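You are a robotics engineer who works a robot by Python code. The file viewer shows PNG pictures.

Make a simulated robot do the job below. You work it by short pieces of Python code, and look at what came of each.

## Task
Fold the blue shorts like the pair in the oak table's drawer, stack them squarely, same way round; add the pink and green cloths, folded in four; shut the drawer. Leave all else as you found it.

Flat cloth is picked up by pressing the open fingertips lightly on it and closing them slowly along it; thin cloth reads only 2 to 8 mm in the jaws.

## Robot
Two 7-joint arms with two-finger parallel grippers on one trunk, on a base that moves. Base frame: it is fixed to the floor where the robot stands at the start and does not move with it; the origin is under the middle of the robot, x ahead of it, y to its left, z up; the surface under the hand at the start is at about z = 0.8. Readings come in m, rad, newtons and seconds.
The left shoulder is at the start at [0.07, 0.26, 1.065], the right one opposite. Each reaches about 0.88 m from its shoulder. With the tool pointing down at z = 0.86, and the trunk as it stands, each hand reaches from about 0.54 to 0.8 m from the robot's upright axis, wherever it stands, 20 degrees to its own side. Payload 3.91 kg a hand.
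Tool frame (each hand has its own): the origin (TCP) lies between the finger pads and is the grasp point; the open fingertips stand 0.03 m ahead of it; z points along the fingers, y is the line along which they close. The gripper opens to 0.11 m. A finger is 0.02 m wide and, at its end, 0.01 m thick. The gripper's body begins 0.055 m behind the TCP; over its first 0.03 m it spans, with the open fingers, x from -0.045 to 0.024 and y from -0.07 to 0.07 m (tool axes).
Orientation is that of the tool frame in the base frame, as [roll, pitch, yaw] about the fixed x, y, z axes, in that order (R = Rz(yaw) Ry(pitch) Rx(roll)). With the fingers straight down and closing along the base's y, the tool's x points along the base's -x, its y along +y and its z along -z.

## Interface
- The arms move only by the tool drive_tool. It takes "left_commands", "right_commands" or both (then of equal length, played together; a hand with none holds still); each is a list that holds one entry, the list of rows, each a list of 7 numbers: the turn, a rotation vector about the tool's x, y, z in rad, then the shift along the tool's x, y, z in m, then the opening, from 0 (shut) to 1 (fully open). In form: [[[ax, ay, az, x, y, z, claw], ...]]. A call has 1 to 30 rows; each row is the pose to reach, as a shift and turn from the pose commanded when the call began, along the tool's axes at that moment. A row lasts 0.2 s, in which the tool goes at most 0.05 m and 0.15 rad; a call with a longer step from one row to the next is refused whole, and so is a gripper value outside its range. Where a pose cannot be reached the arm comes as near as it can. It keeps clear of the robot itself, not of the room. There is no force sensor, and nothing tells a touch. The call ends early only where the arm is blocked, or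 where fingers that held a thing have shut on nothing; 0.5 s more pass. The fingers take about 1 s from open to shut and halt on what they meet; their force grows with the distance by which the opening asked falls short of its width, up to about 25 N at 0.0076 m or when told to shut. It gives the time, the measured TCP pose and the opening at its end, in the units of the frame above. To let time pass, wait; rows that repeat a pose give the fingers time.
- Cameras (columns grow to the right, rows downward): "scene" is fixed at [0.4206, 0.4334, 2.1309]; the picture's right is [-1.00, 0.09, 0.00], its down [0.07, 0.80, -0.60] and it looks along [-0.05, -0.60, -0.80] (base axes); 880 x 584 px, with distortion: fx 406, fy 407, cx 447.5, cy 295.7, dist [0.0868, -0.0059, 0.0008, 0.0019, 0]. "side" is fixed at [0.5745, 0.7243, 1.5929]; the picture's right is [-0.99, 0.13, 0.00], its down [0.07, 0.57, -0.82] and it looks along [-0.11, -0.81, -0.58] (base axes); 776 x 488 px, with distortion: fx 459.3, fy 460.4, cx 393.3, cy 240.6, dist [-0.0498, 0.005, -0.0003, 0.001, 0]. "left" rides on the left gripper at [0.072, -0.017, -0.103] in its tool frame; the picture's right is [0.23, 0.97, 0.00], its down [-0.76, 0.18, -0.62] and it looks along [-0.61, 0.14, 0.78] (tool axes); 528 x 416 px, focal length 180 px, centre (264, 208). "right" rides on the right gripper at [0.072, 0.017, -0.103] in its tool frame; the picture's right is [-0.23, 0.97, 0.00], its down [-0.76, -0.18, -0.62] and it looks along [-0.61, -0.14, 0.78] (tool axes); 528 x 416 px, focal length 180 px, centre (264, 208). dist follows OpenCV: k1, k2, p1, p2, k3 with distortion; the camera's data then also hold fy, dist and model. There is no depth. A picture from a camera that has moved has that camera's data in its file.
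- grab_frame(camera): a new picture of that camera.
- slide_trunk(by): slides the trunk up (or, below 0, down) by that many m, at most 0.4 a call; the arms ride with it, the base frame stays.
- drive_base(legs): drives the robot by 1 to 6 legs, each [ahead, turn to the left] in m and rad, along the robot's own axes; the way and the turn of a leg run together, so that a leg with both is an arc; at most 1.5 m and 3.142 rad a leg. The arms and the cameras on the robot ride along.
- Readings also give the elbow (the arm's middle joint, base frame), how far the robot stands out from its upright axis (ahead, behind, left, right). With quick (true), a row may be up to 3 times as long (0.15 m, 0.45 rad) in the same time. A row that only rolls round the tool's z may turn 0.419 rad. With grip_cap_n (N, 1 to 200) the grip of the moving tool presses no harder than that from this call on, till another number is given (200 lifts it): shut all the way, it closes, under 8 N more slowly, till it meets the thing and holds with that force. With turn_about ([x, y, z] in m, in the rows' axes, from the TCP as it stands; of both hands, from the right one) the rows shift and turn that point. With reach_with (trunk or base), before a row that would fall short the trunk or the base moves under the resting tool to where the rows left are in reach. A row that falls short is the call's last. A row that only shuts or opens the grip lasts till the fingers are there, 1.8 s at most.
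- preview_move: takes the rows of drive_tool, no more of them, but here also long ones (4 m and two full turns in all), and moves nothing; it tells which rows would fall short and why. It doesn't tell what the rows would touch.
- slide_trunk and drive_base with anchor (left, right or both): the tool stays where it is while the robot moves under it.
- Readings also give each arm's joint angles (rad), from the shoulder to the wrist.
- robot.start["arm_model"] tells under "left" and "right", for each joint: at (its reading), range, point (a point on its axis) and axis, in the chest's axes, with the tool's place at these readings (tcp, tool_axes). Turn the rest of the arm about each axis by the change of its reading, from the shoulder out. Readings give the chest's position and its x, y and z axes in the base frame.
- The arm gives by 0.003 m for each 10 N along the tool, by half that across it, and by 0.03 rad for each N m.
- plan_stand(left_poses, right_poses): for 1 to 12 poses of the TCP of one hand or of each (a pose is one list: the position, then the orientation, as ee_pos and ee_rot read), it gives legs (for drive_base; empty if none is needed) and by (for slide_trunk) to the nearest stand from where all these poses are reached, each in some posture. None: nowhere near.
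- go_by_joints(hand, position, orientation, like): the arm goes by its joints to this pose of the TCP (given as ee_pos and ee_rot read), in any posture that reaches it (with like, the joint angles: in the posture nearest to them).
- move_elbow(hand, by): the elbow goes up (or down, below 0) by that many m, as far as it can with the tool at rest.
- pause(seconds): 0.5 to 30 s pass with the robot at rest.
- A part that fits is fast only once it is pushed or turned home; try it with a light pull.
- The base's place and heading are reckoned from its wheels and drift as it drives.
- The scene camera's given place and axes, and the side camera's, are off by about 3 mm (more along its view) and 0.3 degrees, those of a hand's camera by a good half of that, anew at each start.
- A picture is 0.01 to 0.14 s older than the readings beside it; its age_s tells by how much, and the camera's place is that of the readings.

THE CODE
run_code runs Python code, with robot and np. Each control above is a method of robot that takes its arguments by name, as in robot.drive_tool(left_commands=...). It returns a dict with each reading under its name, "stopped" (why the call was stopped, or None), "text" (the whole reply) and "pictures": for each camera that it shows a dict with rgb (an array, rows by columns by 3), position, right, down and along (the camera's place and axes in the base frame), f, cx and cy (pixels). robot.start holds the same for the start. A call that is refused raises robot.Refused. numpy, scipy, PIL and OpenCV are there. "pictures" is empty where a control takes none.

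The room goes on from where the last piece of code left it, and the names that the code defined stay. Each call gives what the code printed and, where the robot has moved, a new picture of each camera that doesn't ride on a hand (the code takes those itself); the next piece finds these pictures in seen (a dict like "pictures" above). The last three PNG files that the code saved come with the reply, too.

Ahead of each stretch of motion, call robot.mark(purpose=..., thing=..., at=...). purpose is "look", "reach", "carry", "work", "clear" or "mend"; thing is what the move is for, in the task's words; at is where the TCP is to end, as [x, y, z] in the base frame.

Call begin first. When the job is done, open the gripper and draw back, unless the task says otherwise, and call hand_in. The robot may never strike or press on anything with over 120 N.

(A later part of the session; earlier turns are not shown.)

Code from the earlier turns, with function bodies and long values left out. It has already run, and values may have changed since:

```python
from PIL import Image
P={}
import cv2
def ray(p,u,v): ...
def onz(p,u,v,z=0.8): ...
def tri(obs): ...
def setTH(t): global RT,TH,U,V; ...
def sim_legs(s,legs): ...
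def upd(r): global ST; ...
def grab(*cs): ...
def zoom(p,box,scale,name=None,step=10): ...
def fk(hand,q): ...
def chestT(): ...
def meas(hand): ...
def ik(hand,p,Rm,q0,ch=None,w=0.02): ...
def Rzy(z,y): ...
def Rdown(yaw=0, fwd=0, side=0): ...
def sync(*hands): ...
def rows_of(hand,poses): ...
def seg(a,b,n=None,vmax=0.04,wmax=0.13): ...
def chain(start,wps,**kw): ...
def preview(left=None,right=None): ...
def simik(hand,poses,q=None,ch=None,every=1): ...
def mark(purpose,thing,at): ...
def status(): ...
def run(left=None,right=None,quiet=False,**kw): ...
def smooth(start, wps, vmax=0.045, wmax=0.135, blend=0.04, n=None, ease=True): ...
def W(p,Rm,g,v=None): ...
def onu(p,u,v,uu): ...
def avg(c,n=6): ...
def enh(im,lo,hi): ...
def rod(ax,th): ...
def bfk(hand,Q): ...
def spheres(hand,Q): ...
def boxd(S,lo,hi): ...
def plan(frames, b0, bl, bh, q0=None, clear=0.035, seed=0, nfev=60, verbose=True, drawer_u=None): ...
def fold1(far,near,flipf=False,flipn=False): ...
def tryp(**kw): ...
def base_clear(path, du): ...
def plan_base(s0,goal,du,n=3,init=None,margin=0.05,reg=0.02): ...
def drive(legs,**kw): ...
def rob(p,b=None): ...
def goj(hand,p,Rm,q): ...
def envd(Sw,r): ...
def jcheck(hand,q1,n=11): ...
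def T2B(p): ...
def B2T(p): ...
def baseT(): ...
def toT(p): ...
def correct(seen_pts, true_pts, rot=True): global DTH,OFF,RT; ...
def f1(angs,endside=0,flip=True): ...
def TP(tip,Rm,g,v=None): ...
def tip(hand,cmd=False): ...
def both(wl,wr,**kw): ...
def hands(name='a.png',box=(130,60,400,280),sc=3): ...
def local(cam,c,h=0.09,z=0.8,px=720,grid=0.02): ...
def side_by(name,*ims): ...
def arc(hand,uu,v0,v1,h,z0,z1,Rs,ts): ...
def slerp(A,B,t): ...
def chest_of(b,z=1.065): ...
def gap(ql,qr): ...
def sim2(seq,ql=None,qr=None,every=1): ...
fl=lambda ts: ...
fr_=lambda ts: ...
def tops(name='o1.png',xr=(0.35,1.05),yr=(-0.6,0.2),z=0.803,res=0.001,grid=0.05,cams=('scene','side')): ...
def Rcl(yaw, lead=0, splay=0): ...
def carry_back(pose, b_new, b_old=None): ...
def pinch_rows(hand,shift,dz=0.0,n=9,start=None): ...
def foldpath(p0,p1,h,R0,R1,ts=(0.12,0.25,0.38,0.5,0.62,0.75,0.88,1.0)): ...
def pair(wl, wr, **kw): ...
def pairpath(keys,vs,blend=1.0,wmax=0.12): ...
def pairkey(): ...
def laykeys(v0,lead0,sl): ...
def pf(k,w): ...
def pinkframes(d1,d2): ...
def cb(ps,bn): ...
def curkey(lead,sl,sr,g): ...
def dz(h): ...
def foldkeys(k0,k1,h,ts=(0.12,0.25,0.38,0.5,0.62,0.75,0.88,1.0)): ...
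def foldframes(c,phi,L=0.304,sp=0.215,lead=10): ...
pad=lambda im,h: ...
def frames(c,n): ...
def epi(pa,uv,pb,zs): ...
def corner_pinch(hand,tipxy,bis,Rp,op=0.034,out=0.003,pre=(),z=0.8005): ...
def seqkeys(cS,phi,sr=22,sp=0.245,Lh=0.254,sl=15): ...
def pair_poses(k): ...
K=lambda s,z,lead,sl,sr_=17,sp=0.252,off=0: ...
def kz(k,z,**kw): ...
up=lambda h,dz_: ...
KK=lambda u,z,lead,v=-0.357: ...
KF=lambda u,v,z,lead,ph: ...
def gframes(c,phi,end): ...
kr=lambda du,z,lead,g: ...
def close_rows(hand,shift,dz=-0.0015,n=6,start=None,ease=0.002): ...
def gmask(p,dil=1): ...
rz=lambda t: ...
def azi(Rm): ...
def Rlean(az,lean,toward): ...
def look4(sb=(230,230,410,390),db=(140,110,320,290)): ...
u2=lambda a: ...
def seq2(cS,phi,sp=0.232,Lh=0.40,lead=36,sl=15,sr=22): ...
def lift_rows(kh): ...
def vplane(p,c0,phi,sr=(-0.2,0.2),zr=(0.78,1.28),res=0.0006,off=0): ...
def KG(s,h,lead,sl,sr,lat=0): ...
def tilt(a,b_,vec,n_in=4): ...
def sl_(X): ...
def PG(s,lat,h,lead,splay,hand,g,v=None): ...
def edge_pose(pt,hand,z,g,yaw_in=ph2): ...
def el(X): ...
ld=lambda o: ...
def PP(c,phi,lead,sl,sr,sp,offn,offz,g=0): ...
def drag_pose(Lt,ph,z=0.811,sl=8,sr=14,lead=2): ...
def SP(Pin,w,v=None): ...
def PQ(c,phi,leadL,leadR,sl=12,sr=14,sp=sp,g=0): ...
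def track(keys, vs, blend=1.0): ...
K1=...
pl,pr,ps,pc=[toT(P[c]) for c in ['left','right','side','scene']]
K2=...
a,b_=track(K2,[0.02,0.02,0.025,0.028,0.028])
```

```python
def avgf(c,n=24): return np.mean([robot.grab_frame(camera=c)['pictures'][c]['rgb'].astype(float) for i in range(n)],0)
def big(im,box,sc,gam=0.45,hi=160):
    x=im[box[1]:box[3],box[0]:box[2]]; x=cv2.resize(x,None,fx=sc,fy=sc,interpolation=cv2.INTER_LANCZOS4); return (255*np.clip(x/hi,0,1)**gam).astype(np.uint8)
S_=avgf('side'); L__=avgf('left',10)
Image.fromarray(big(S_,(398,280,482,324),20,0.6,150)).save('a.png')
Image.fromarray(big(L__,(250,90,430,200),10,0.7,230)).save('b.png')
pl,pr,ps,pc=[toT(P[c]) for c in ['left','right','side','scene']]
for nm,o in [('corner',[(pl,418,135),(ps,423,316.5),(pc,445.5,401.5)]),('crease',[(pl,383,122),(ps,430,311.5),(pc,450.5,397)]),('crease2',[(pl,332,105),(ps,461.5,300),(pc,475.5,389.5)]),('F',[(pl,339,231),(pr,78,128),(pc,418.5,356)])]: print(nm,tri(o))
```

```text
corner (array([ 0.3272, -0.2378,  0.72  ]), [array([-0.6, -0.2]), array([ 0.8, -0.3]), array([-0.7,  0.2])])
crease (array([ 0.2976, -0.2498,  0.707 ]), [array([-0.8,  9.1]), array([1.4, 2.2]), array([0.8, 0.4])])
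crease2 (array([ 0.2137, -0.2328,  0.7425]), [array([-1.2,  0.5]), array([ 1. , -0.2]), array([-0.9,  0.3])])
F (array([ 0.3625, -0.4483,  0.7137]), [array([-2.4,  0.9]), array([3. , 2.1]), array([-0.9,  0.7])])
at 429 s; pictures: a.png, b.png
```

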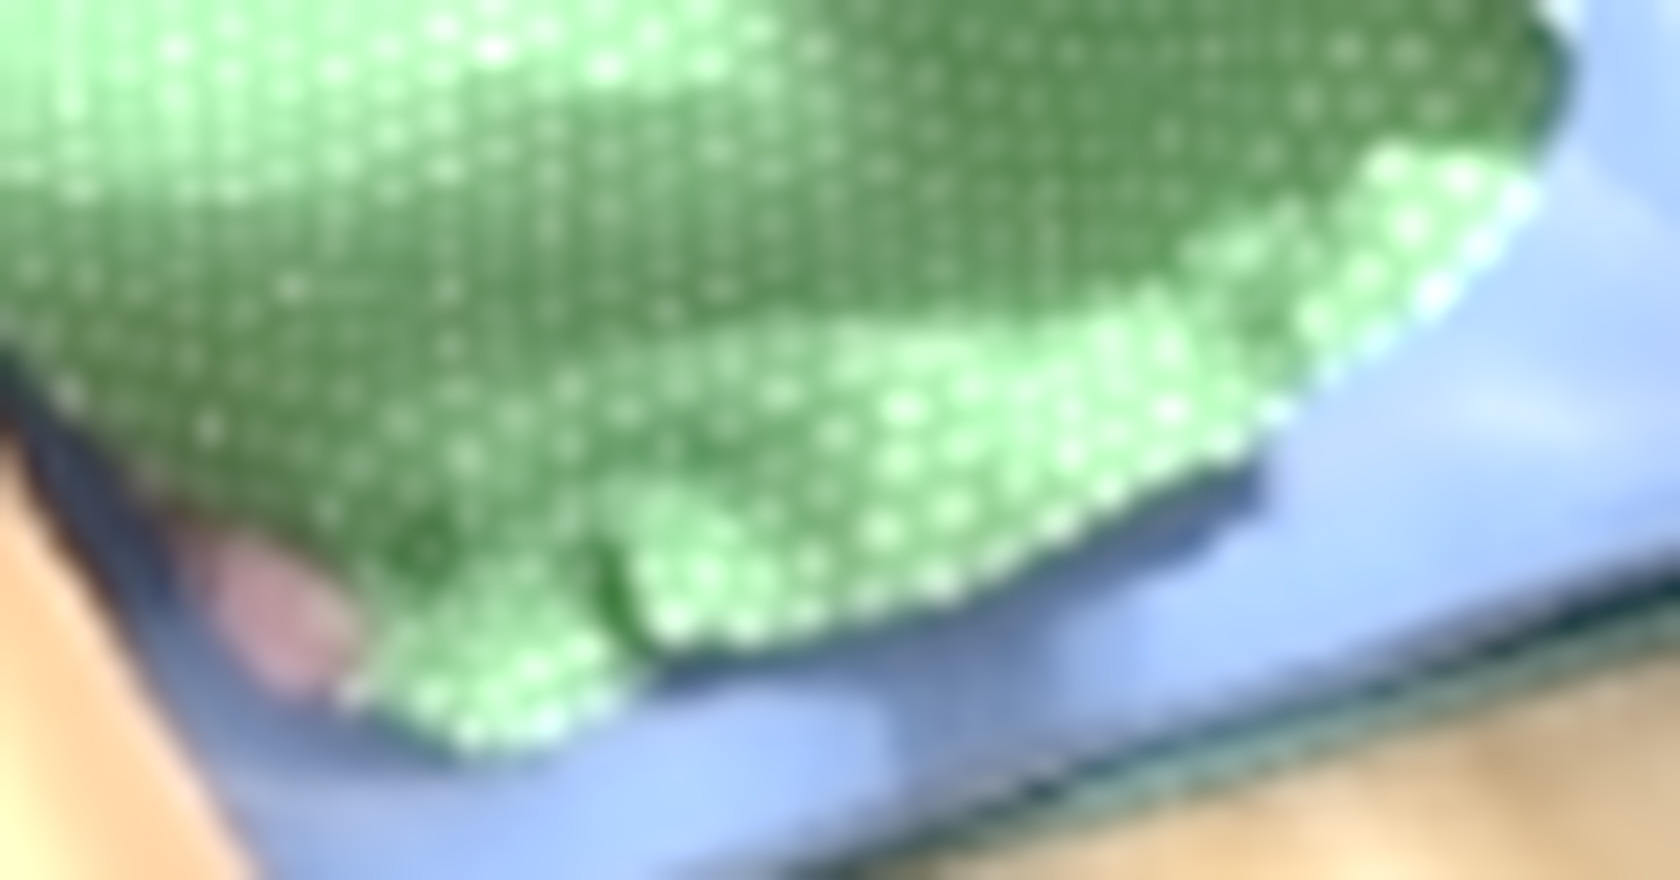

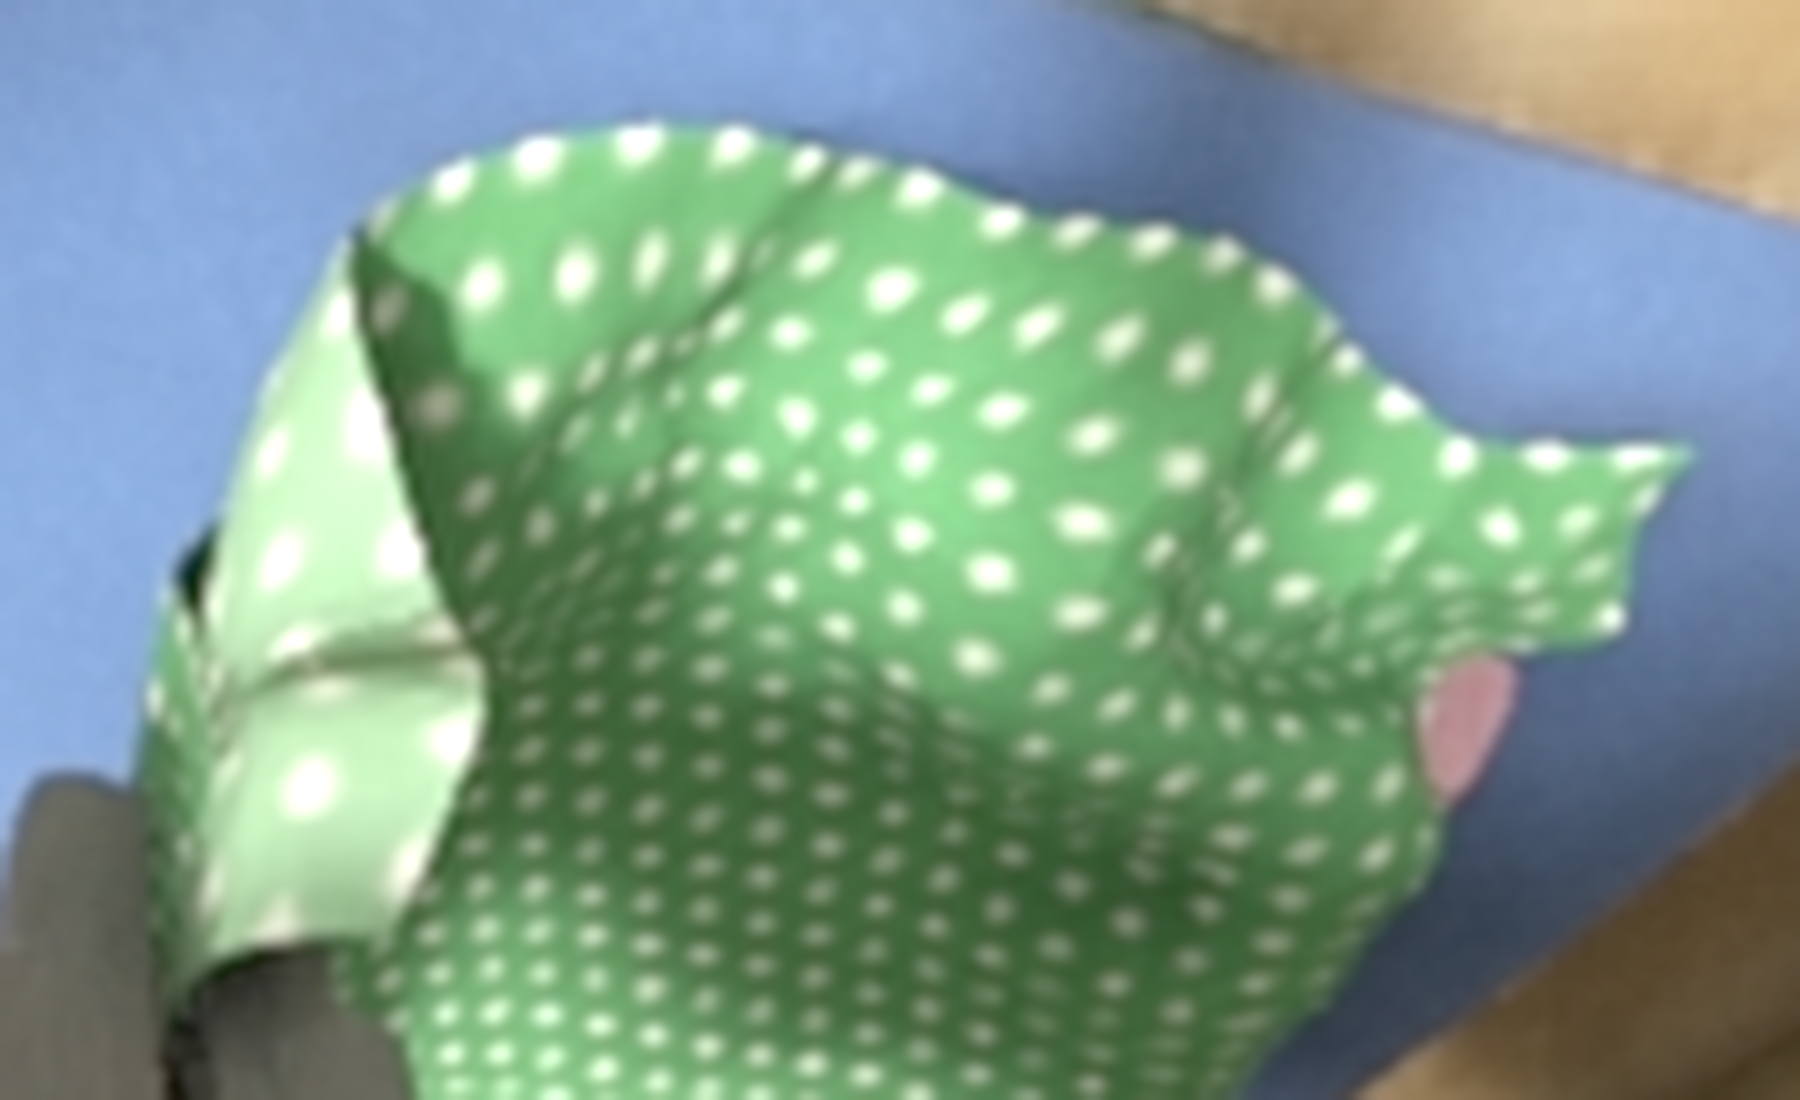

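```python
K3=[K2[-1],[0.242,-0.345,0.878,-88,10,5,12,14,0.136,0,0],[0.305,-0.342,0.932,-90,18,7,12,14,0.136,0,0.002],[0.342,-0.340,0.958,-94,22,5,12,14,0.136,0,0.004]]
a,b_=track(K3,[0.03,0.03,0.02])
if tryp(left=a,right=b_):
    mark('mend','green cloth',a[-1][0]); run(left=a,right=b_)
for c in ['scene','side','left','right']: P[c]=avg(c,3)
side_by('b.png',zoom(P['left'],(170,20,350,200),5,None,10),zoom(P['right'],(190,20,370,200),5,None,10))
side_by('a.png',zoom(P['side'],(370,220,490,330),8,None,10),zoom(P['scene'],(400,310,510,420),8,None,10))
```

```text
11 every row is in reach
left p=[ 0.3363 -0.2654  0.9866] dp=[ 0.0004  0.0002 -0.0006] drot=[-0.004  0.001 -0.001] open=0.0023 q=[ 2.04  0.53 -1.92  1.79 -1.05  0.08  1.26]
right p=[ 0.3343 -0.4143  0.9847] dp=[ 0.0001  0.0005 -0.0003] drot=[ 0.003 -0.003  0.002] open=0.0023 q=[ 1.95  0.02 -1.82  1.26 -1.18  0.4   1.42]
t=431.9 base=[-0.261 -0.442  0.004] chest z=1.111 stopped=None
at 433 s; pictures: scene, side, b.png, a.png
```

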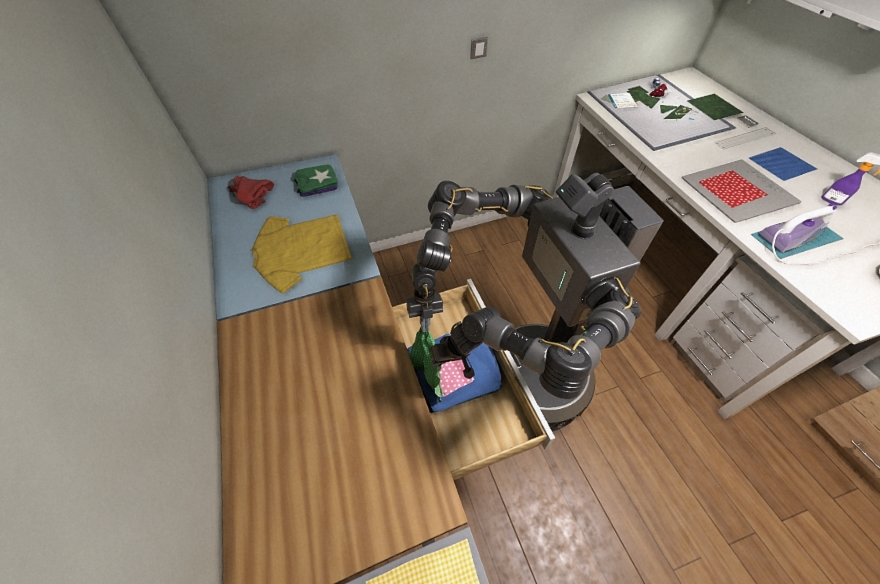

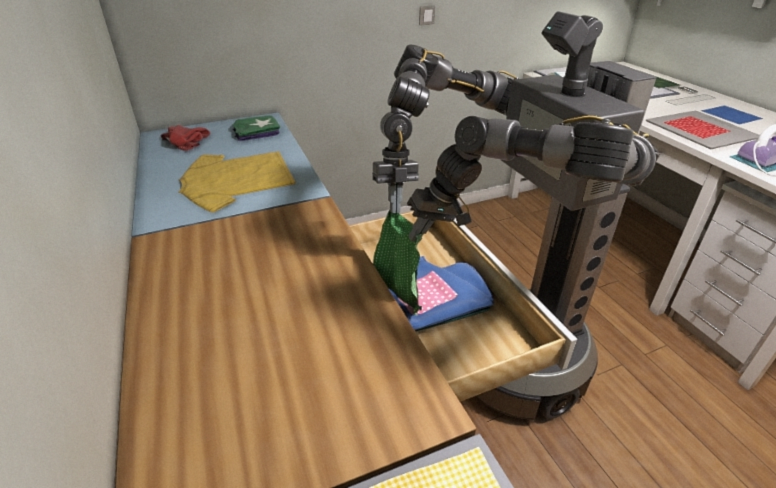

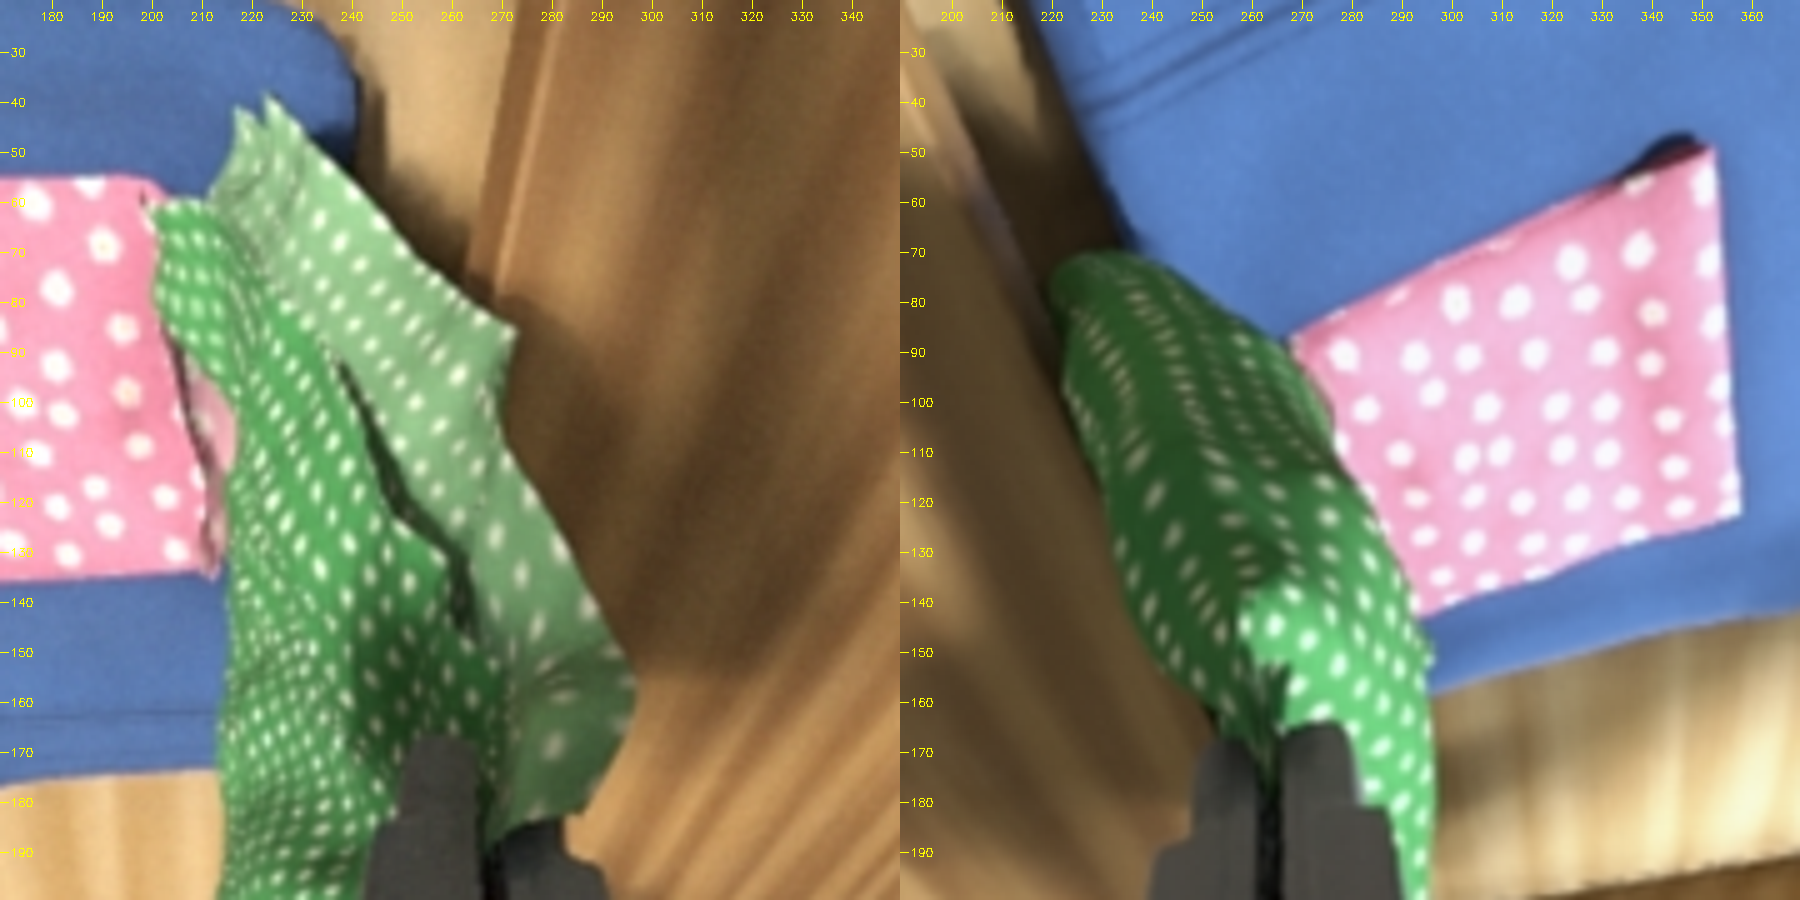

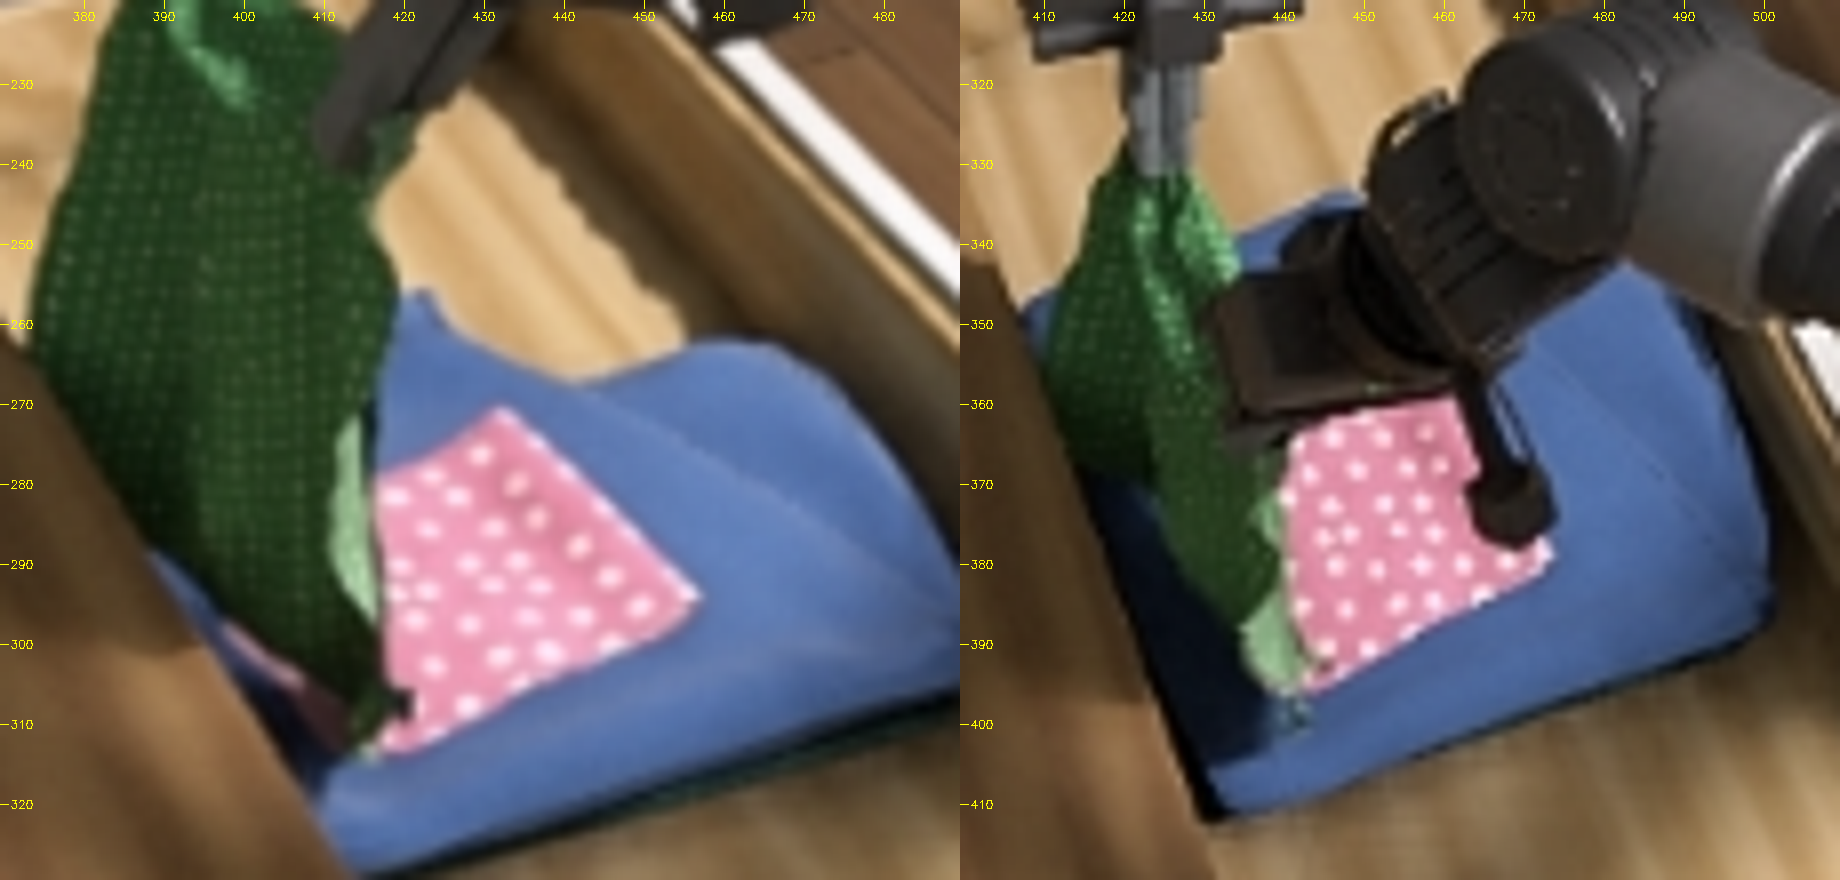

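```python
pl,pr,ps,pc=[toT(P[c]) for c in ['left','right','side','scene']]
print(tri([(pl,200,61),(ps,421,308),(pc,445,393)]))
K4=[K3[-1],[0.298,-0.341,0.957,-94,24,3,12,14,0.136,0,-0.002],[0.255,-0.342,0.944,-93,24,5,12,14,0.136,0,-0.008],[0.210,-0.343,0.909,-92,17,8,12,14,0.136,0,-0.009],[0.173,-0.345,0.857,-90,7,4,12,14,0.136,0,-0.005],[0.160,-0.346,0.812,-89,0,-2,12,14,0.136,0,0]]
a,b_=track(K4,[0.016,0.018,0.022,0.025,0.025])
if tryp(left=a,right=b_):
    mark('carry','green cloth',a[-1][0]); run(left=a,right=b_)
for c in ['scene','side','left','right']: P[c]=avg(c,4)
side_by('b.png',local('left',(0.26,-0.345),0.15,0.72,900,0.02),local('right',(0.26,-0.345),0.15,0.72,900,0.02))
side_by('a.png',zoom(P['side'],(370,220,490,330),8,None,10),zoom(P['scene'],(400,310,510,420),8,None,10))
side_by('c.png',enh(zoom(P['left'],(250,80,440,250),6,None,10),0,220))
```

```text
(array([ 0.3211, -0.2641,  0.7268]), [array([-2.2,  0.1]), array([ 0.6, -0.6]), array([-1.2,  0.8])])
15 every row is in reach
left p=[ 0.1587 -0.2718  0.8408] dp=[ 0.     -0.     -0.0005] drot=[-0.002  0.    -0.003] open=0.0023 q=[ 1.82  0.57 -1.98  2.21 -1.01 -0.    1.61]
right p=[ 0.1625 -0.4205  0.841 ] dp=[ 0.0001  0.0008 -0.0001] drot=[ 0.002 -0.003 -0.   ] open=0.0023 q=[ 1.7   0.13 -1.79  1.92 -1.09  0.03  1.78]
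t=436.2 base=[-0.261 -0.442  0.004] chest z=1.111 stopped=None
at 436 s; pictures: scene, side, b.png, a.png, c.png
```

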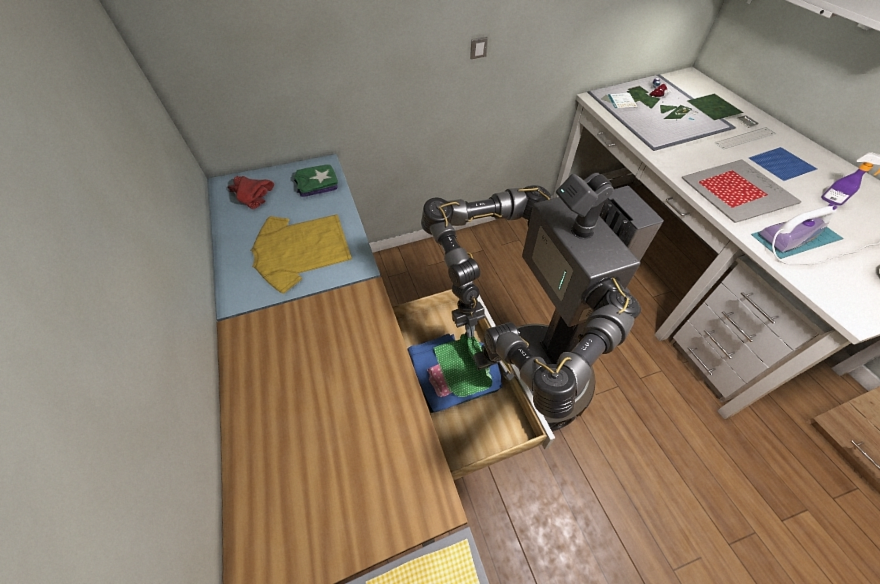

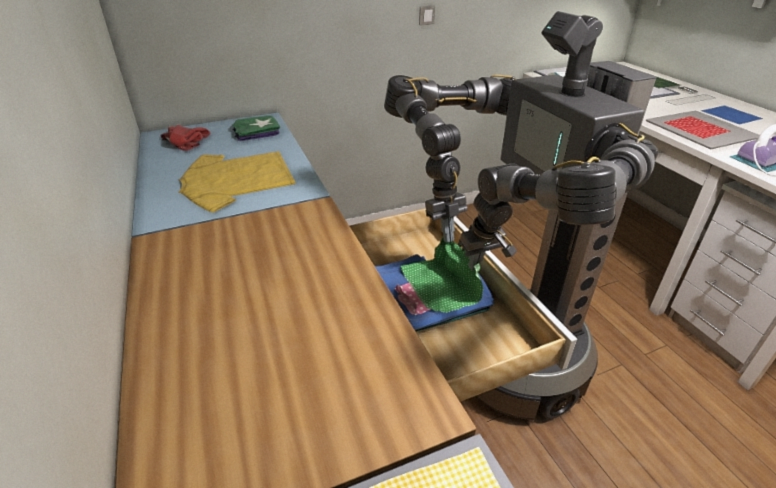

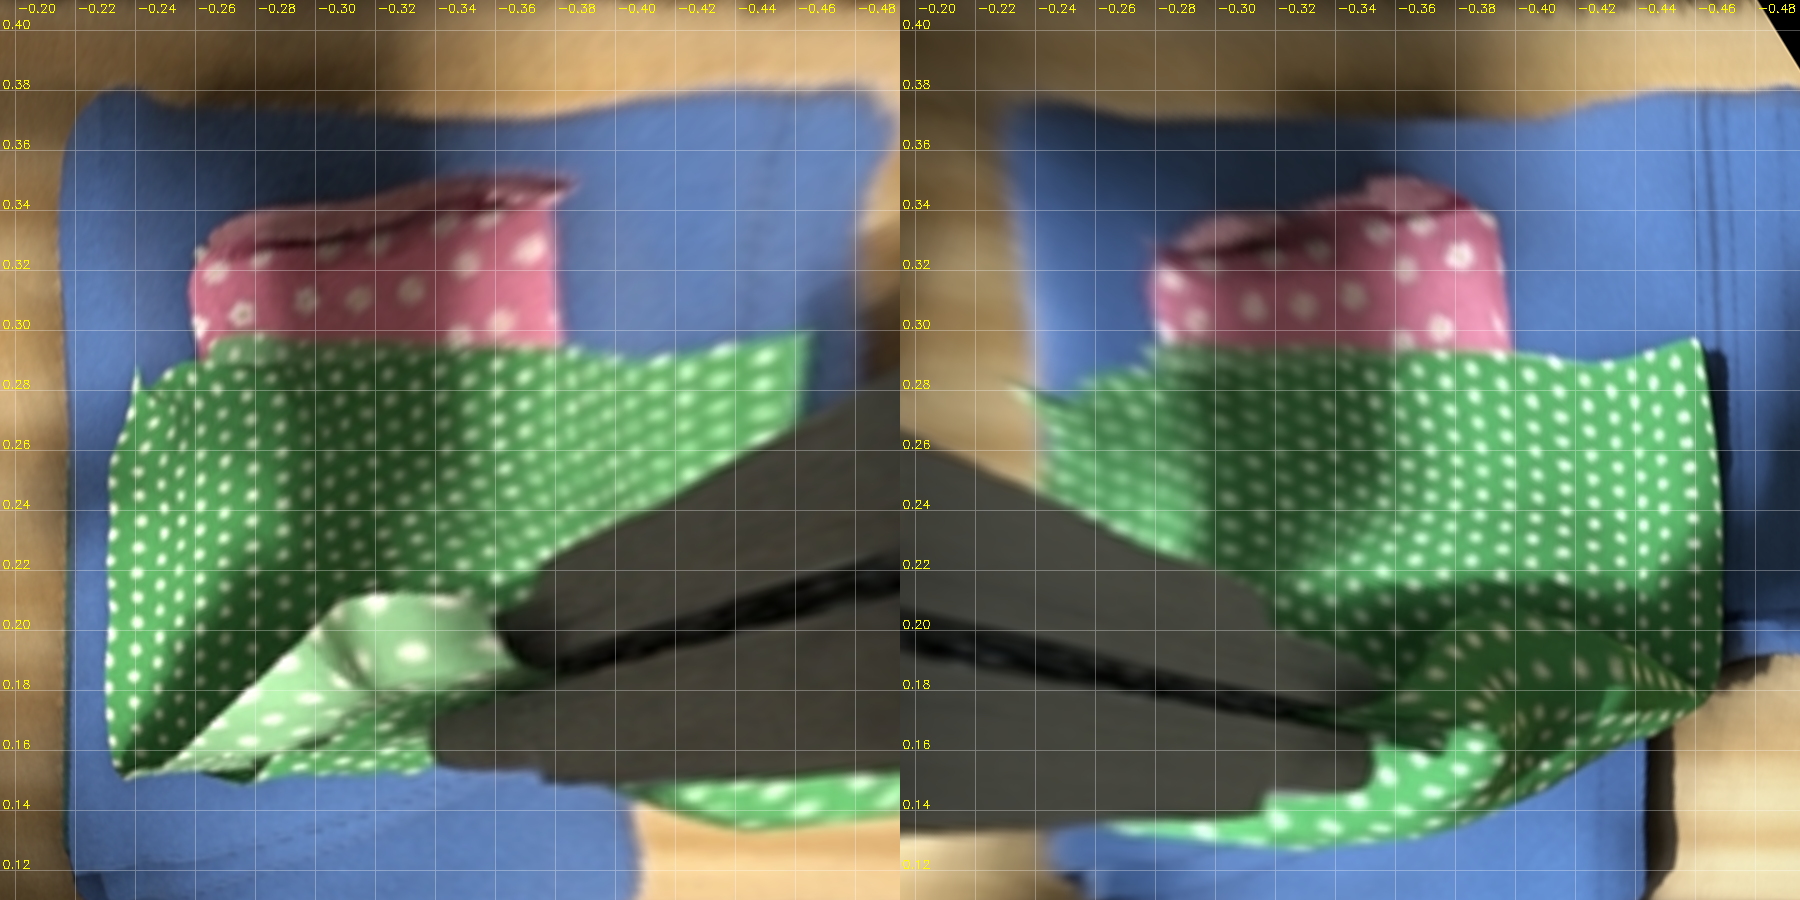

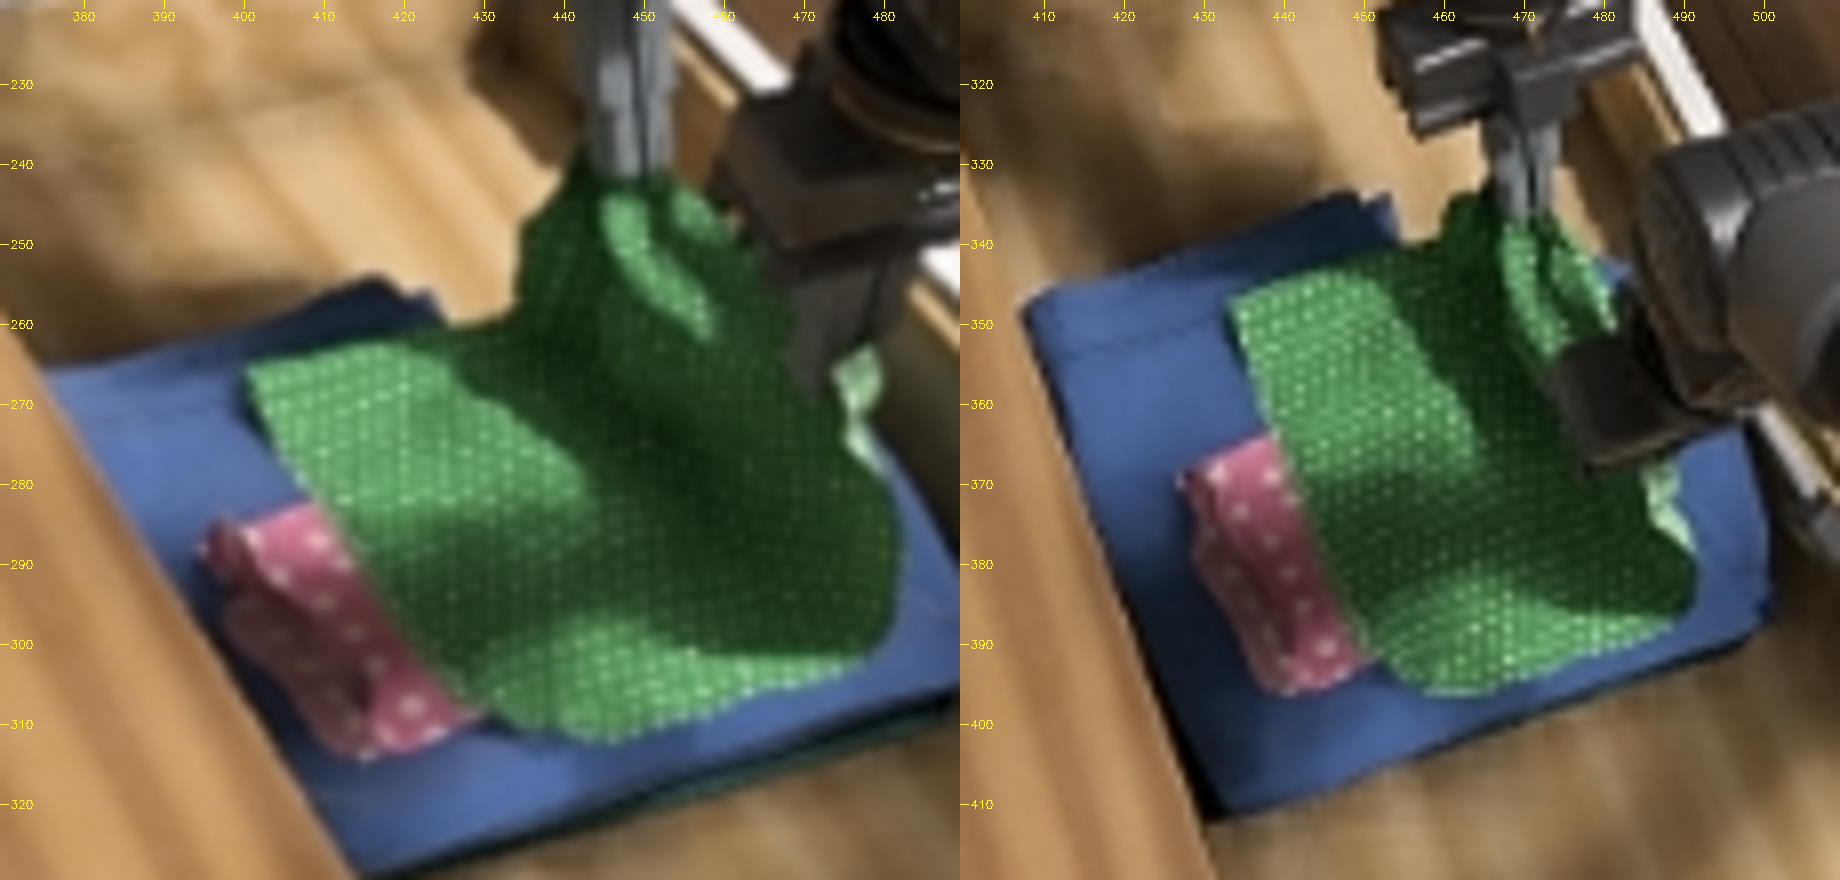

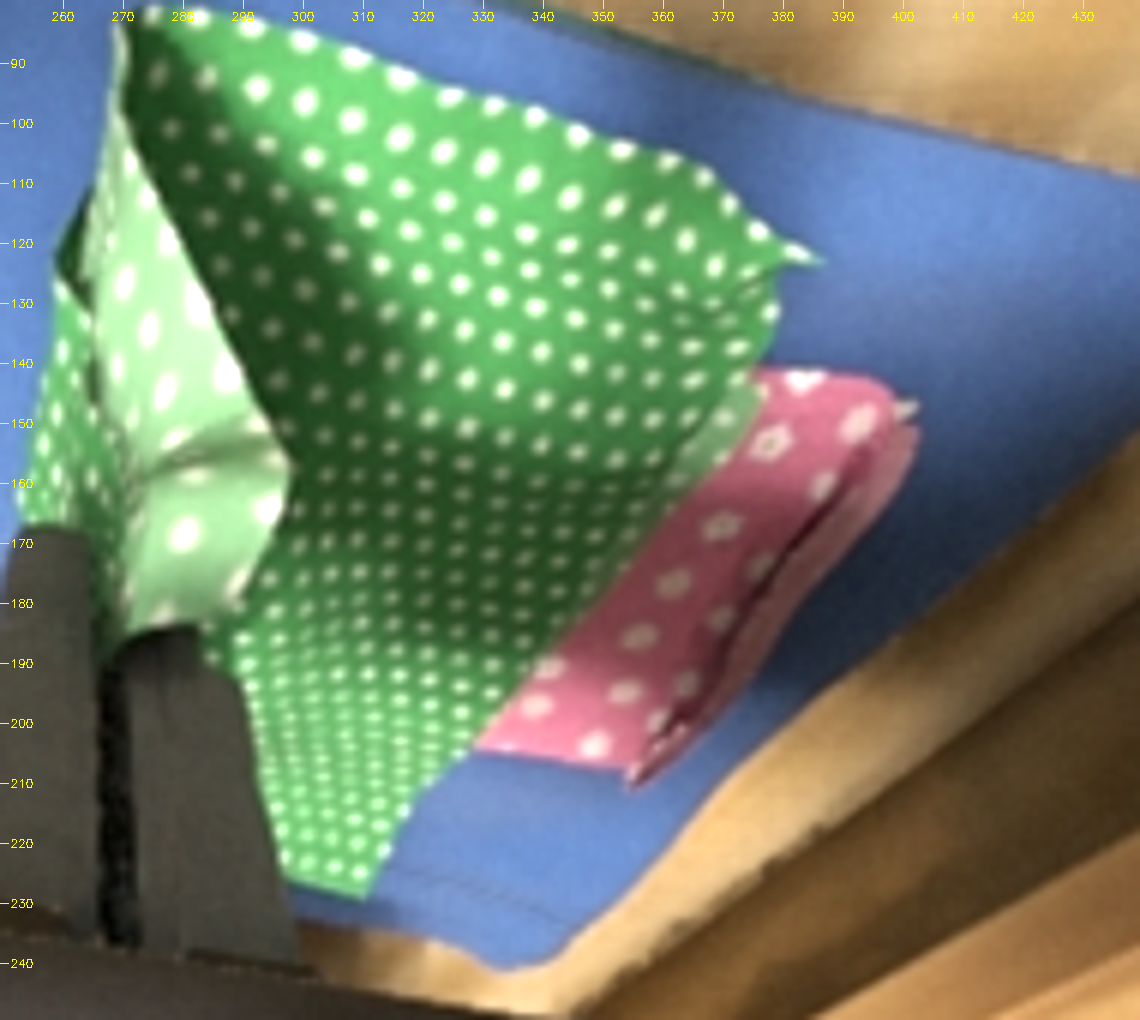

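```python
gb=np.array([[x,y,z] for x in (-0.045,-0.01,0.024) for y in np.linspace(-0.07,0.07,15) for z in np.linspace(-0.115,-0.055,7)]+[[0.05*np.cos(t),0.05*np.sin(t),z] for t in np.linspace(0,6.28,16) for z in np.linspace(-0.25,-0.11,8)])
def tclear(rows): return min(float(boxd(p+gb@Rm.T,[0.398,-2,0.772],[1,2,0.802]).min()) for p,Rm,g in rows)
K5=[K4[-1],[0.205,-0.349,0.802,-89.5,-8,-9,12,14,0.141,0,0],[0.245,-0.352,0.772,-88,-20,-20,12,14,0.145,0,0.001],[0.265,-0.354,0.743,-87.5,-27,-27,12,14,0.146,0,0.002]]
a,b_=track(K5,[0.022,0.02,0.016])
print(tclear(a),tclear(b_)); tryp(left=a,right=b_)
```

```text
0.024065713728612576 0.013865462566748856
10 every row is in reach
at 436 s; pictures: scene, side
```

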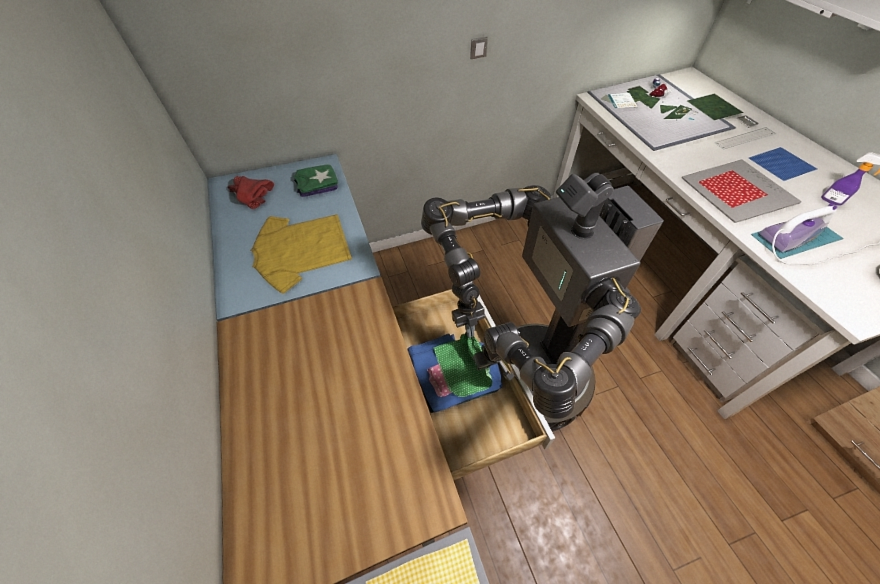

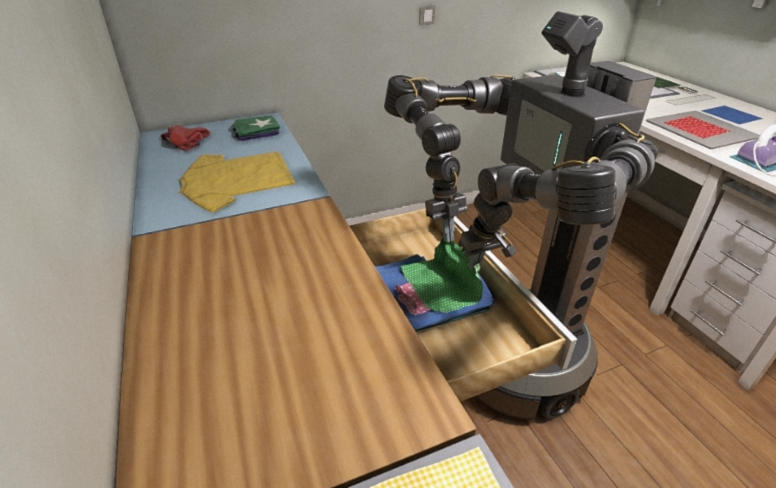

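```python
K5[-1]=[0.265,-0.354,0.743,-87.5,-25,-23,12,14,0.146,0,0.002]; K5[-2][5]=-17
a,b_=track(K5,[0.022,0.02,0.016]); print(tclear(a),tclear(b_))
mark('work','green cloth',a[-1][0]); run(left=a,right=b_)
for c in ['scene','side','left','right']: P[c]=avg(c,4)
hands('b.png',(110,40,420,280),3)
side_by('a.png',zoom(P['side'],(370,220,490,330),8,None,10),zoom(P['scene'],(400,310,510,420),8,None,10))
side_by('c.png',local('left',(0.26,-0.345),0.15,0.725,900,0.02),local('right',(0.26,-0.345),0.15,0.72,900,0.02))
```

```text
0.027816904214551314 0.021387730547884058
left p=[ 0.2751 -0.2768  0.7709] dp=[ 0.0009 -0.0019  0.0003] drot=[-0.002  0.002  0.003] open=0.0023 q=[ 1.65  0.22 -2.19  1.19 -1.08  0.76  0.99]
right p=[ 0.2805 -0.4318  0.7694] dp=[0.0003 0.0013 0.0006] drot=[ 0.009 -0.001 -0.003] open=0.0023 q=[ 1.57 -0.14 -2.14  0.86 -1.11  0.83  1.01]
t=438.9 base=[-0.261 -0.442  0.004] chest z=1.111 stopped=None
at 439 s; pictures: scene, side, b.png, a.png, c.png
```

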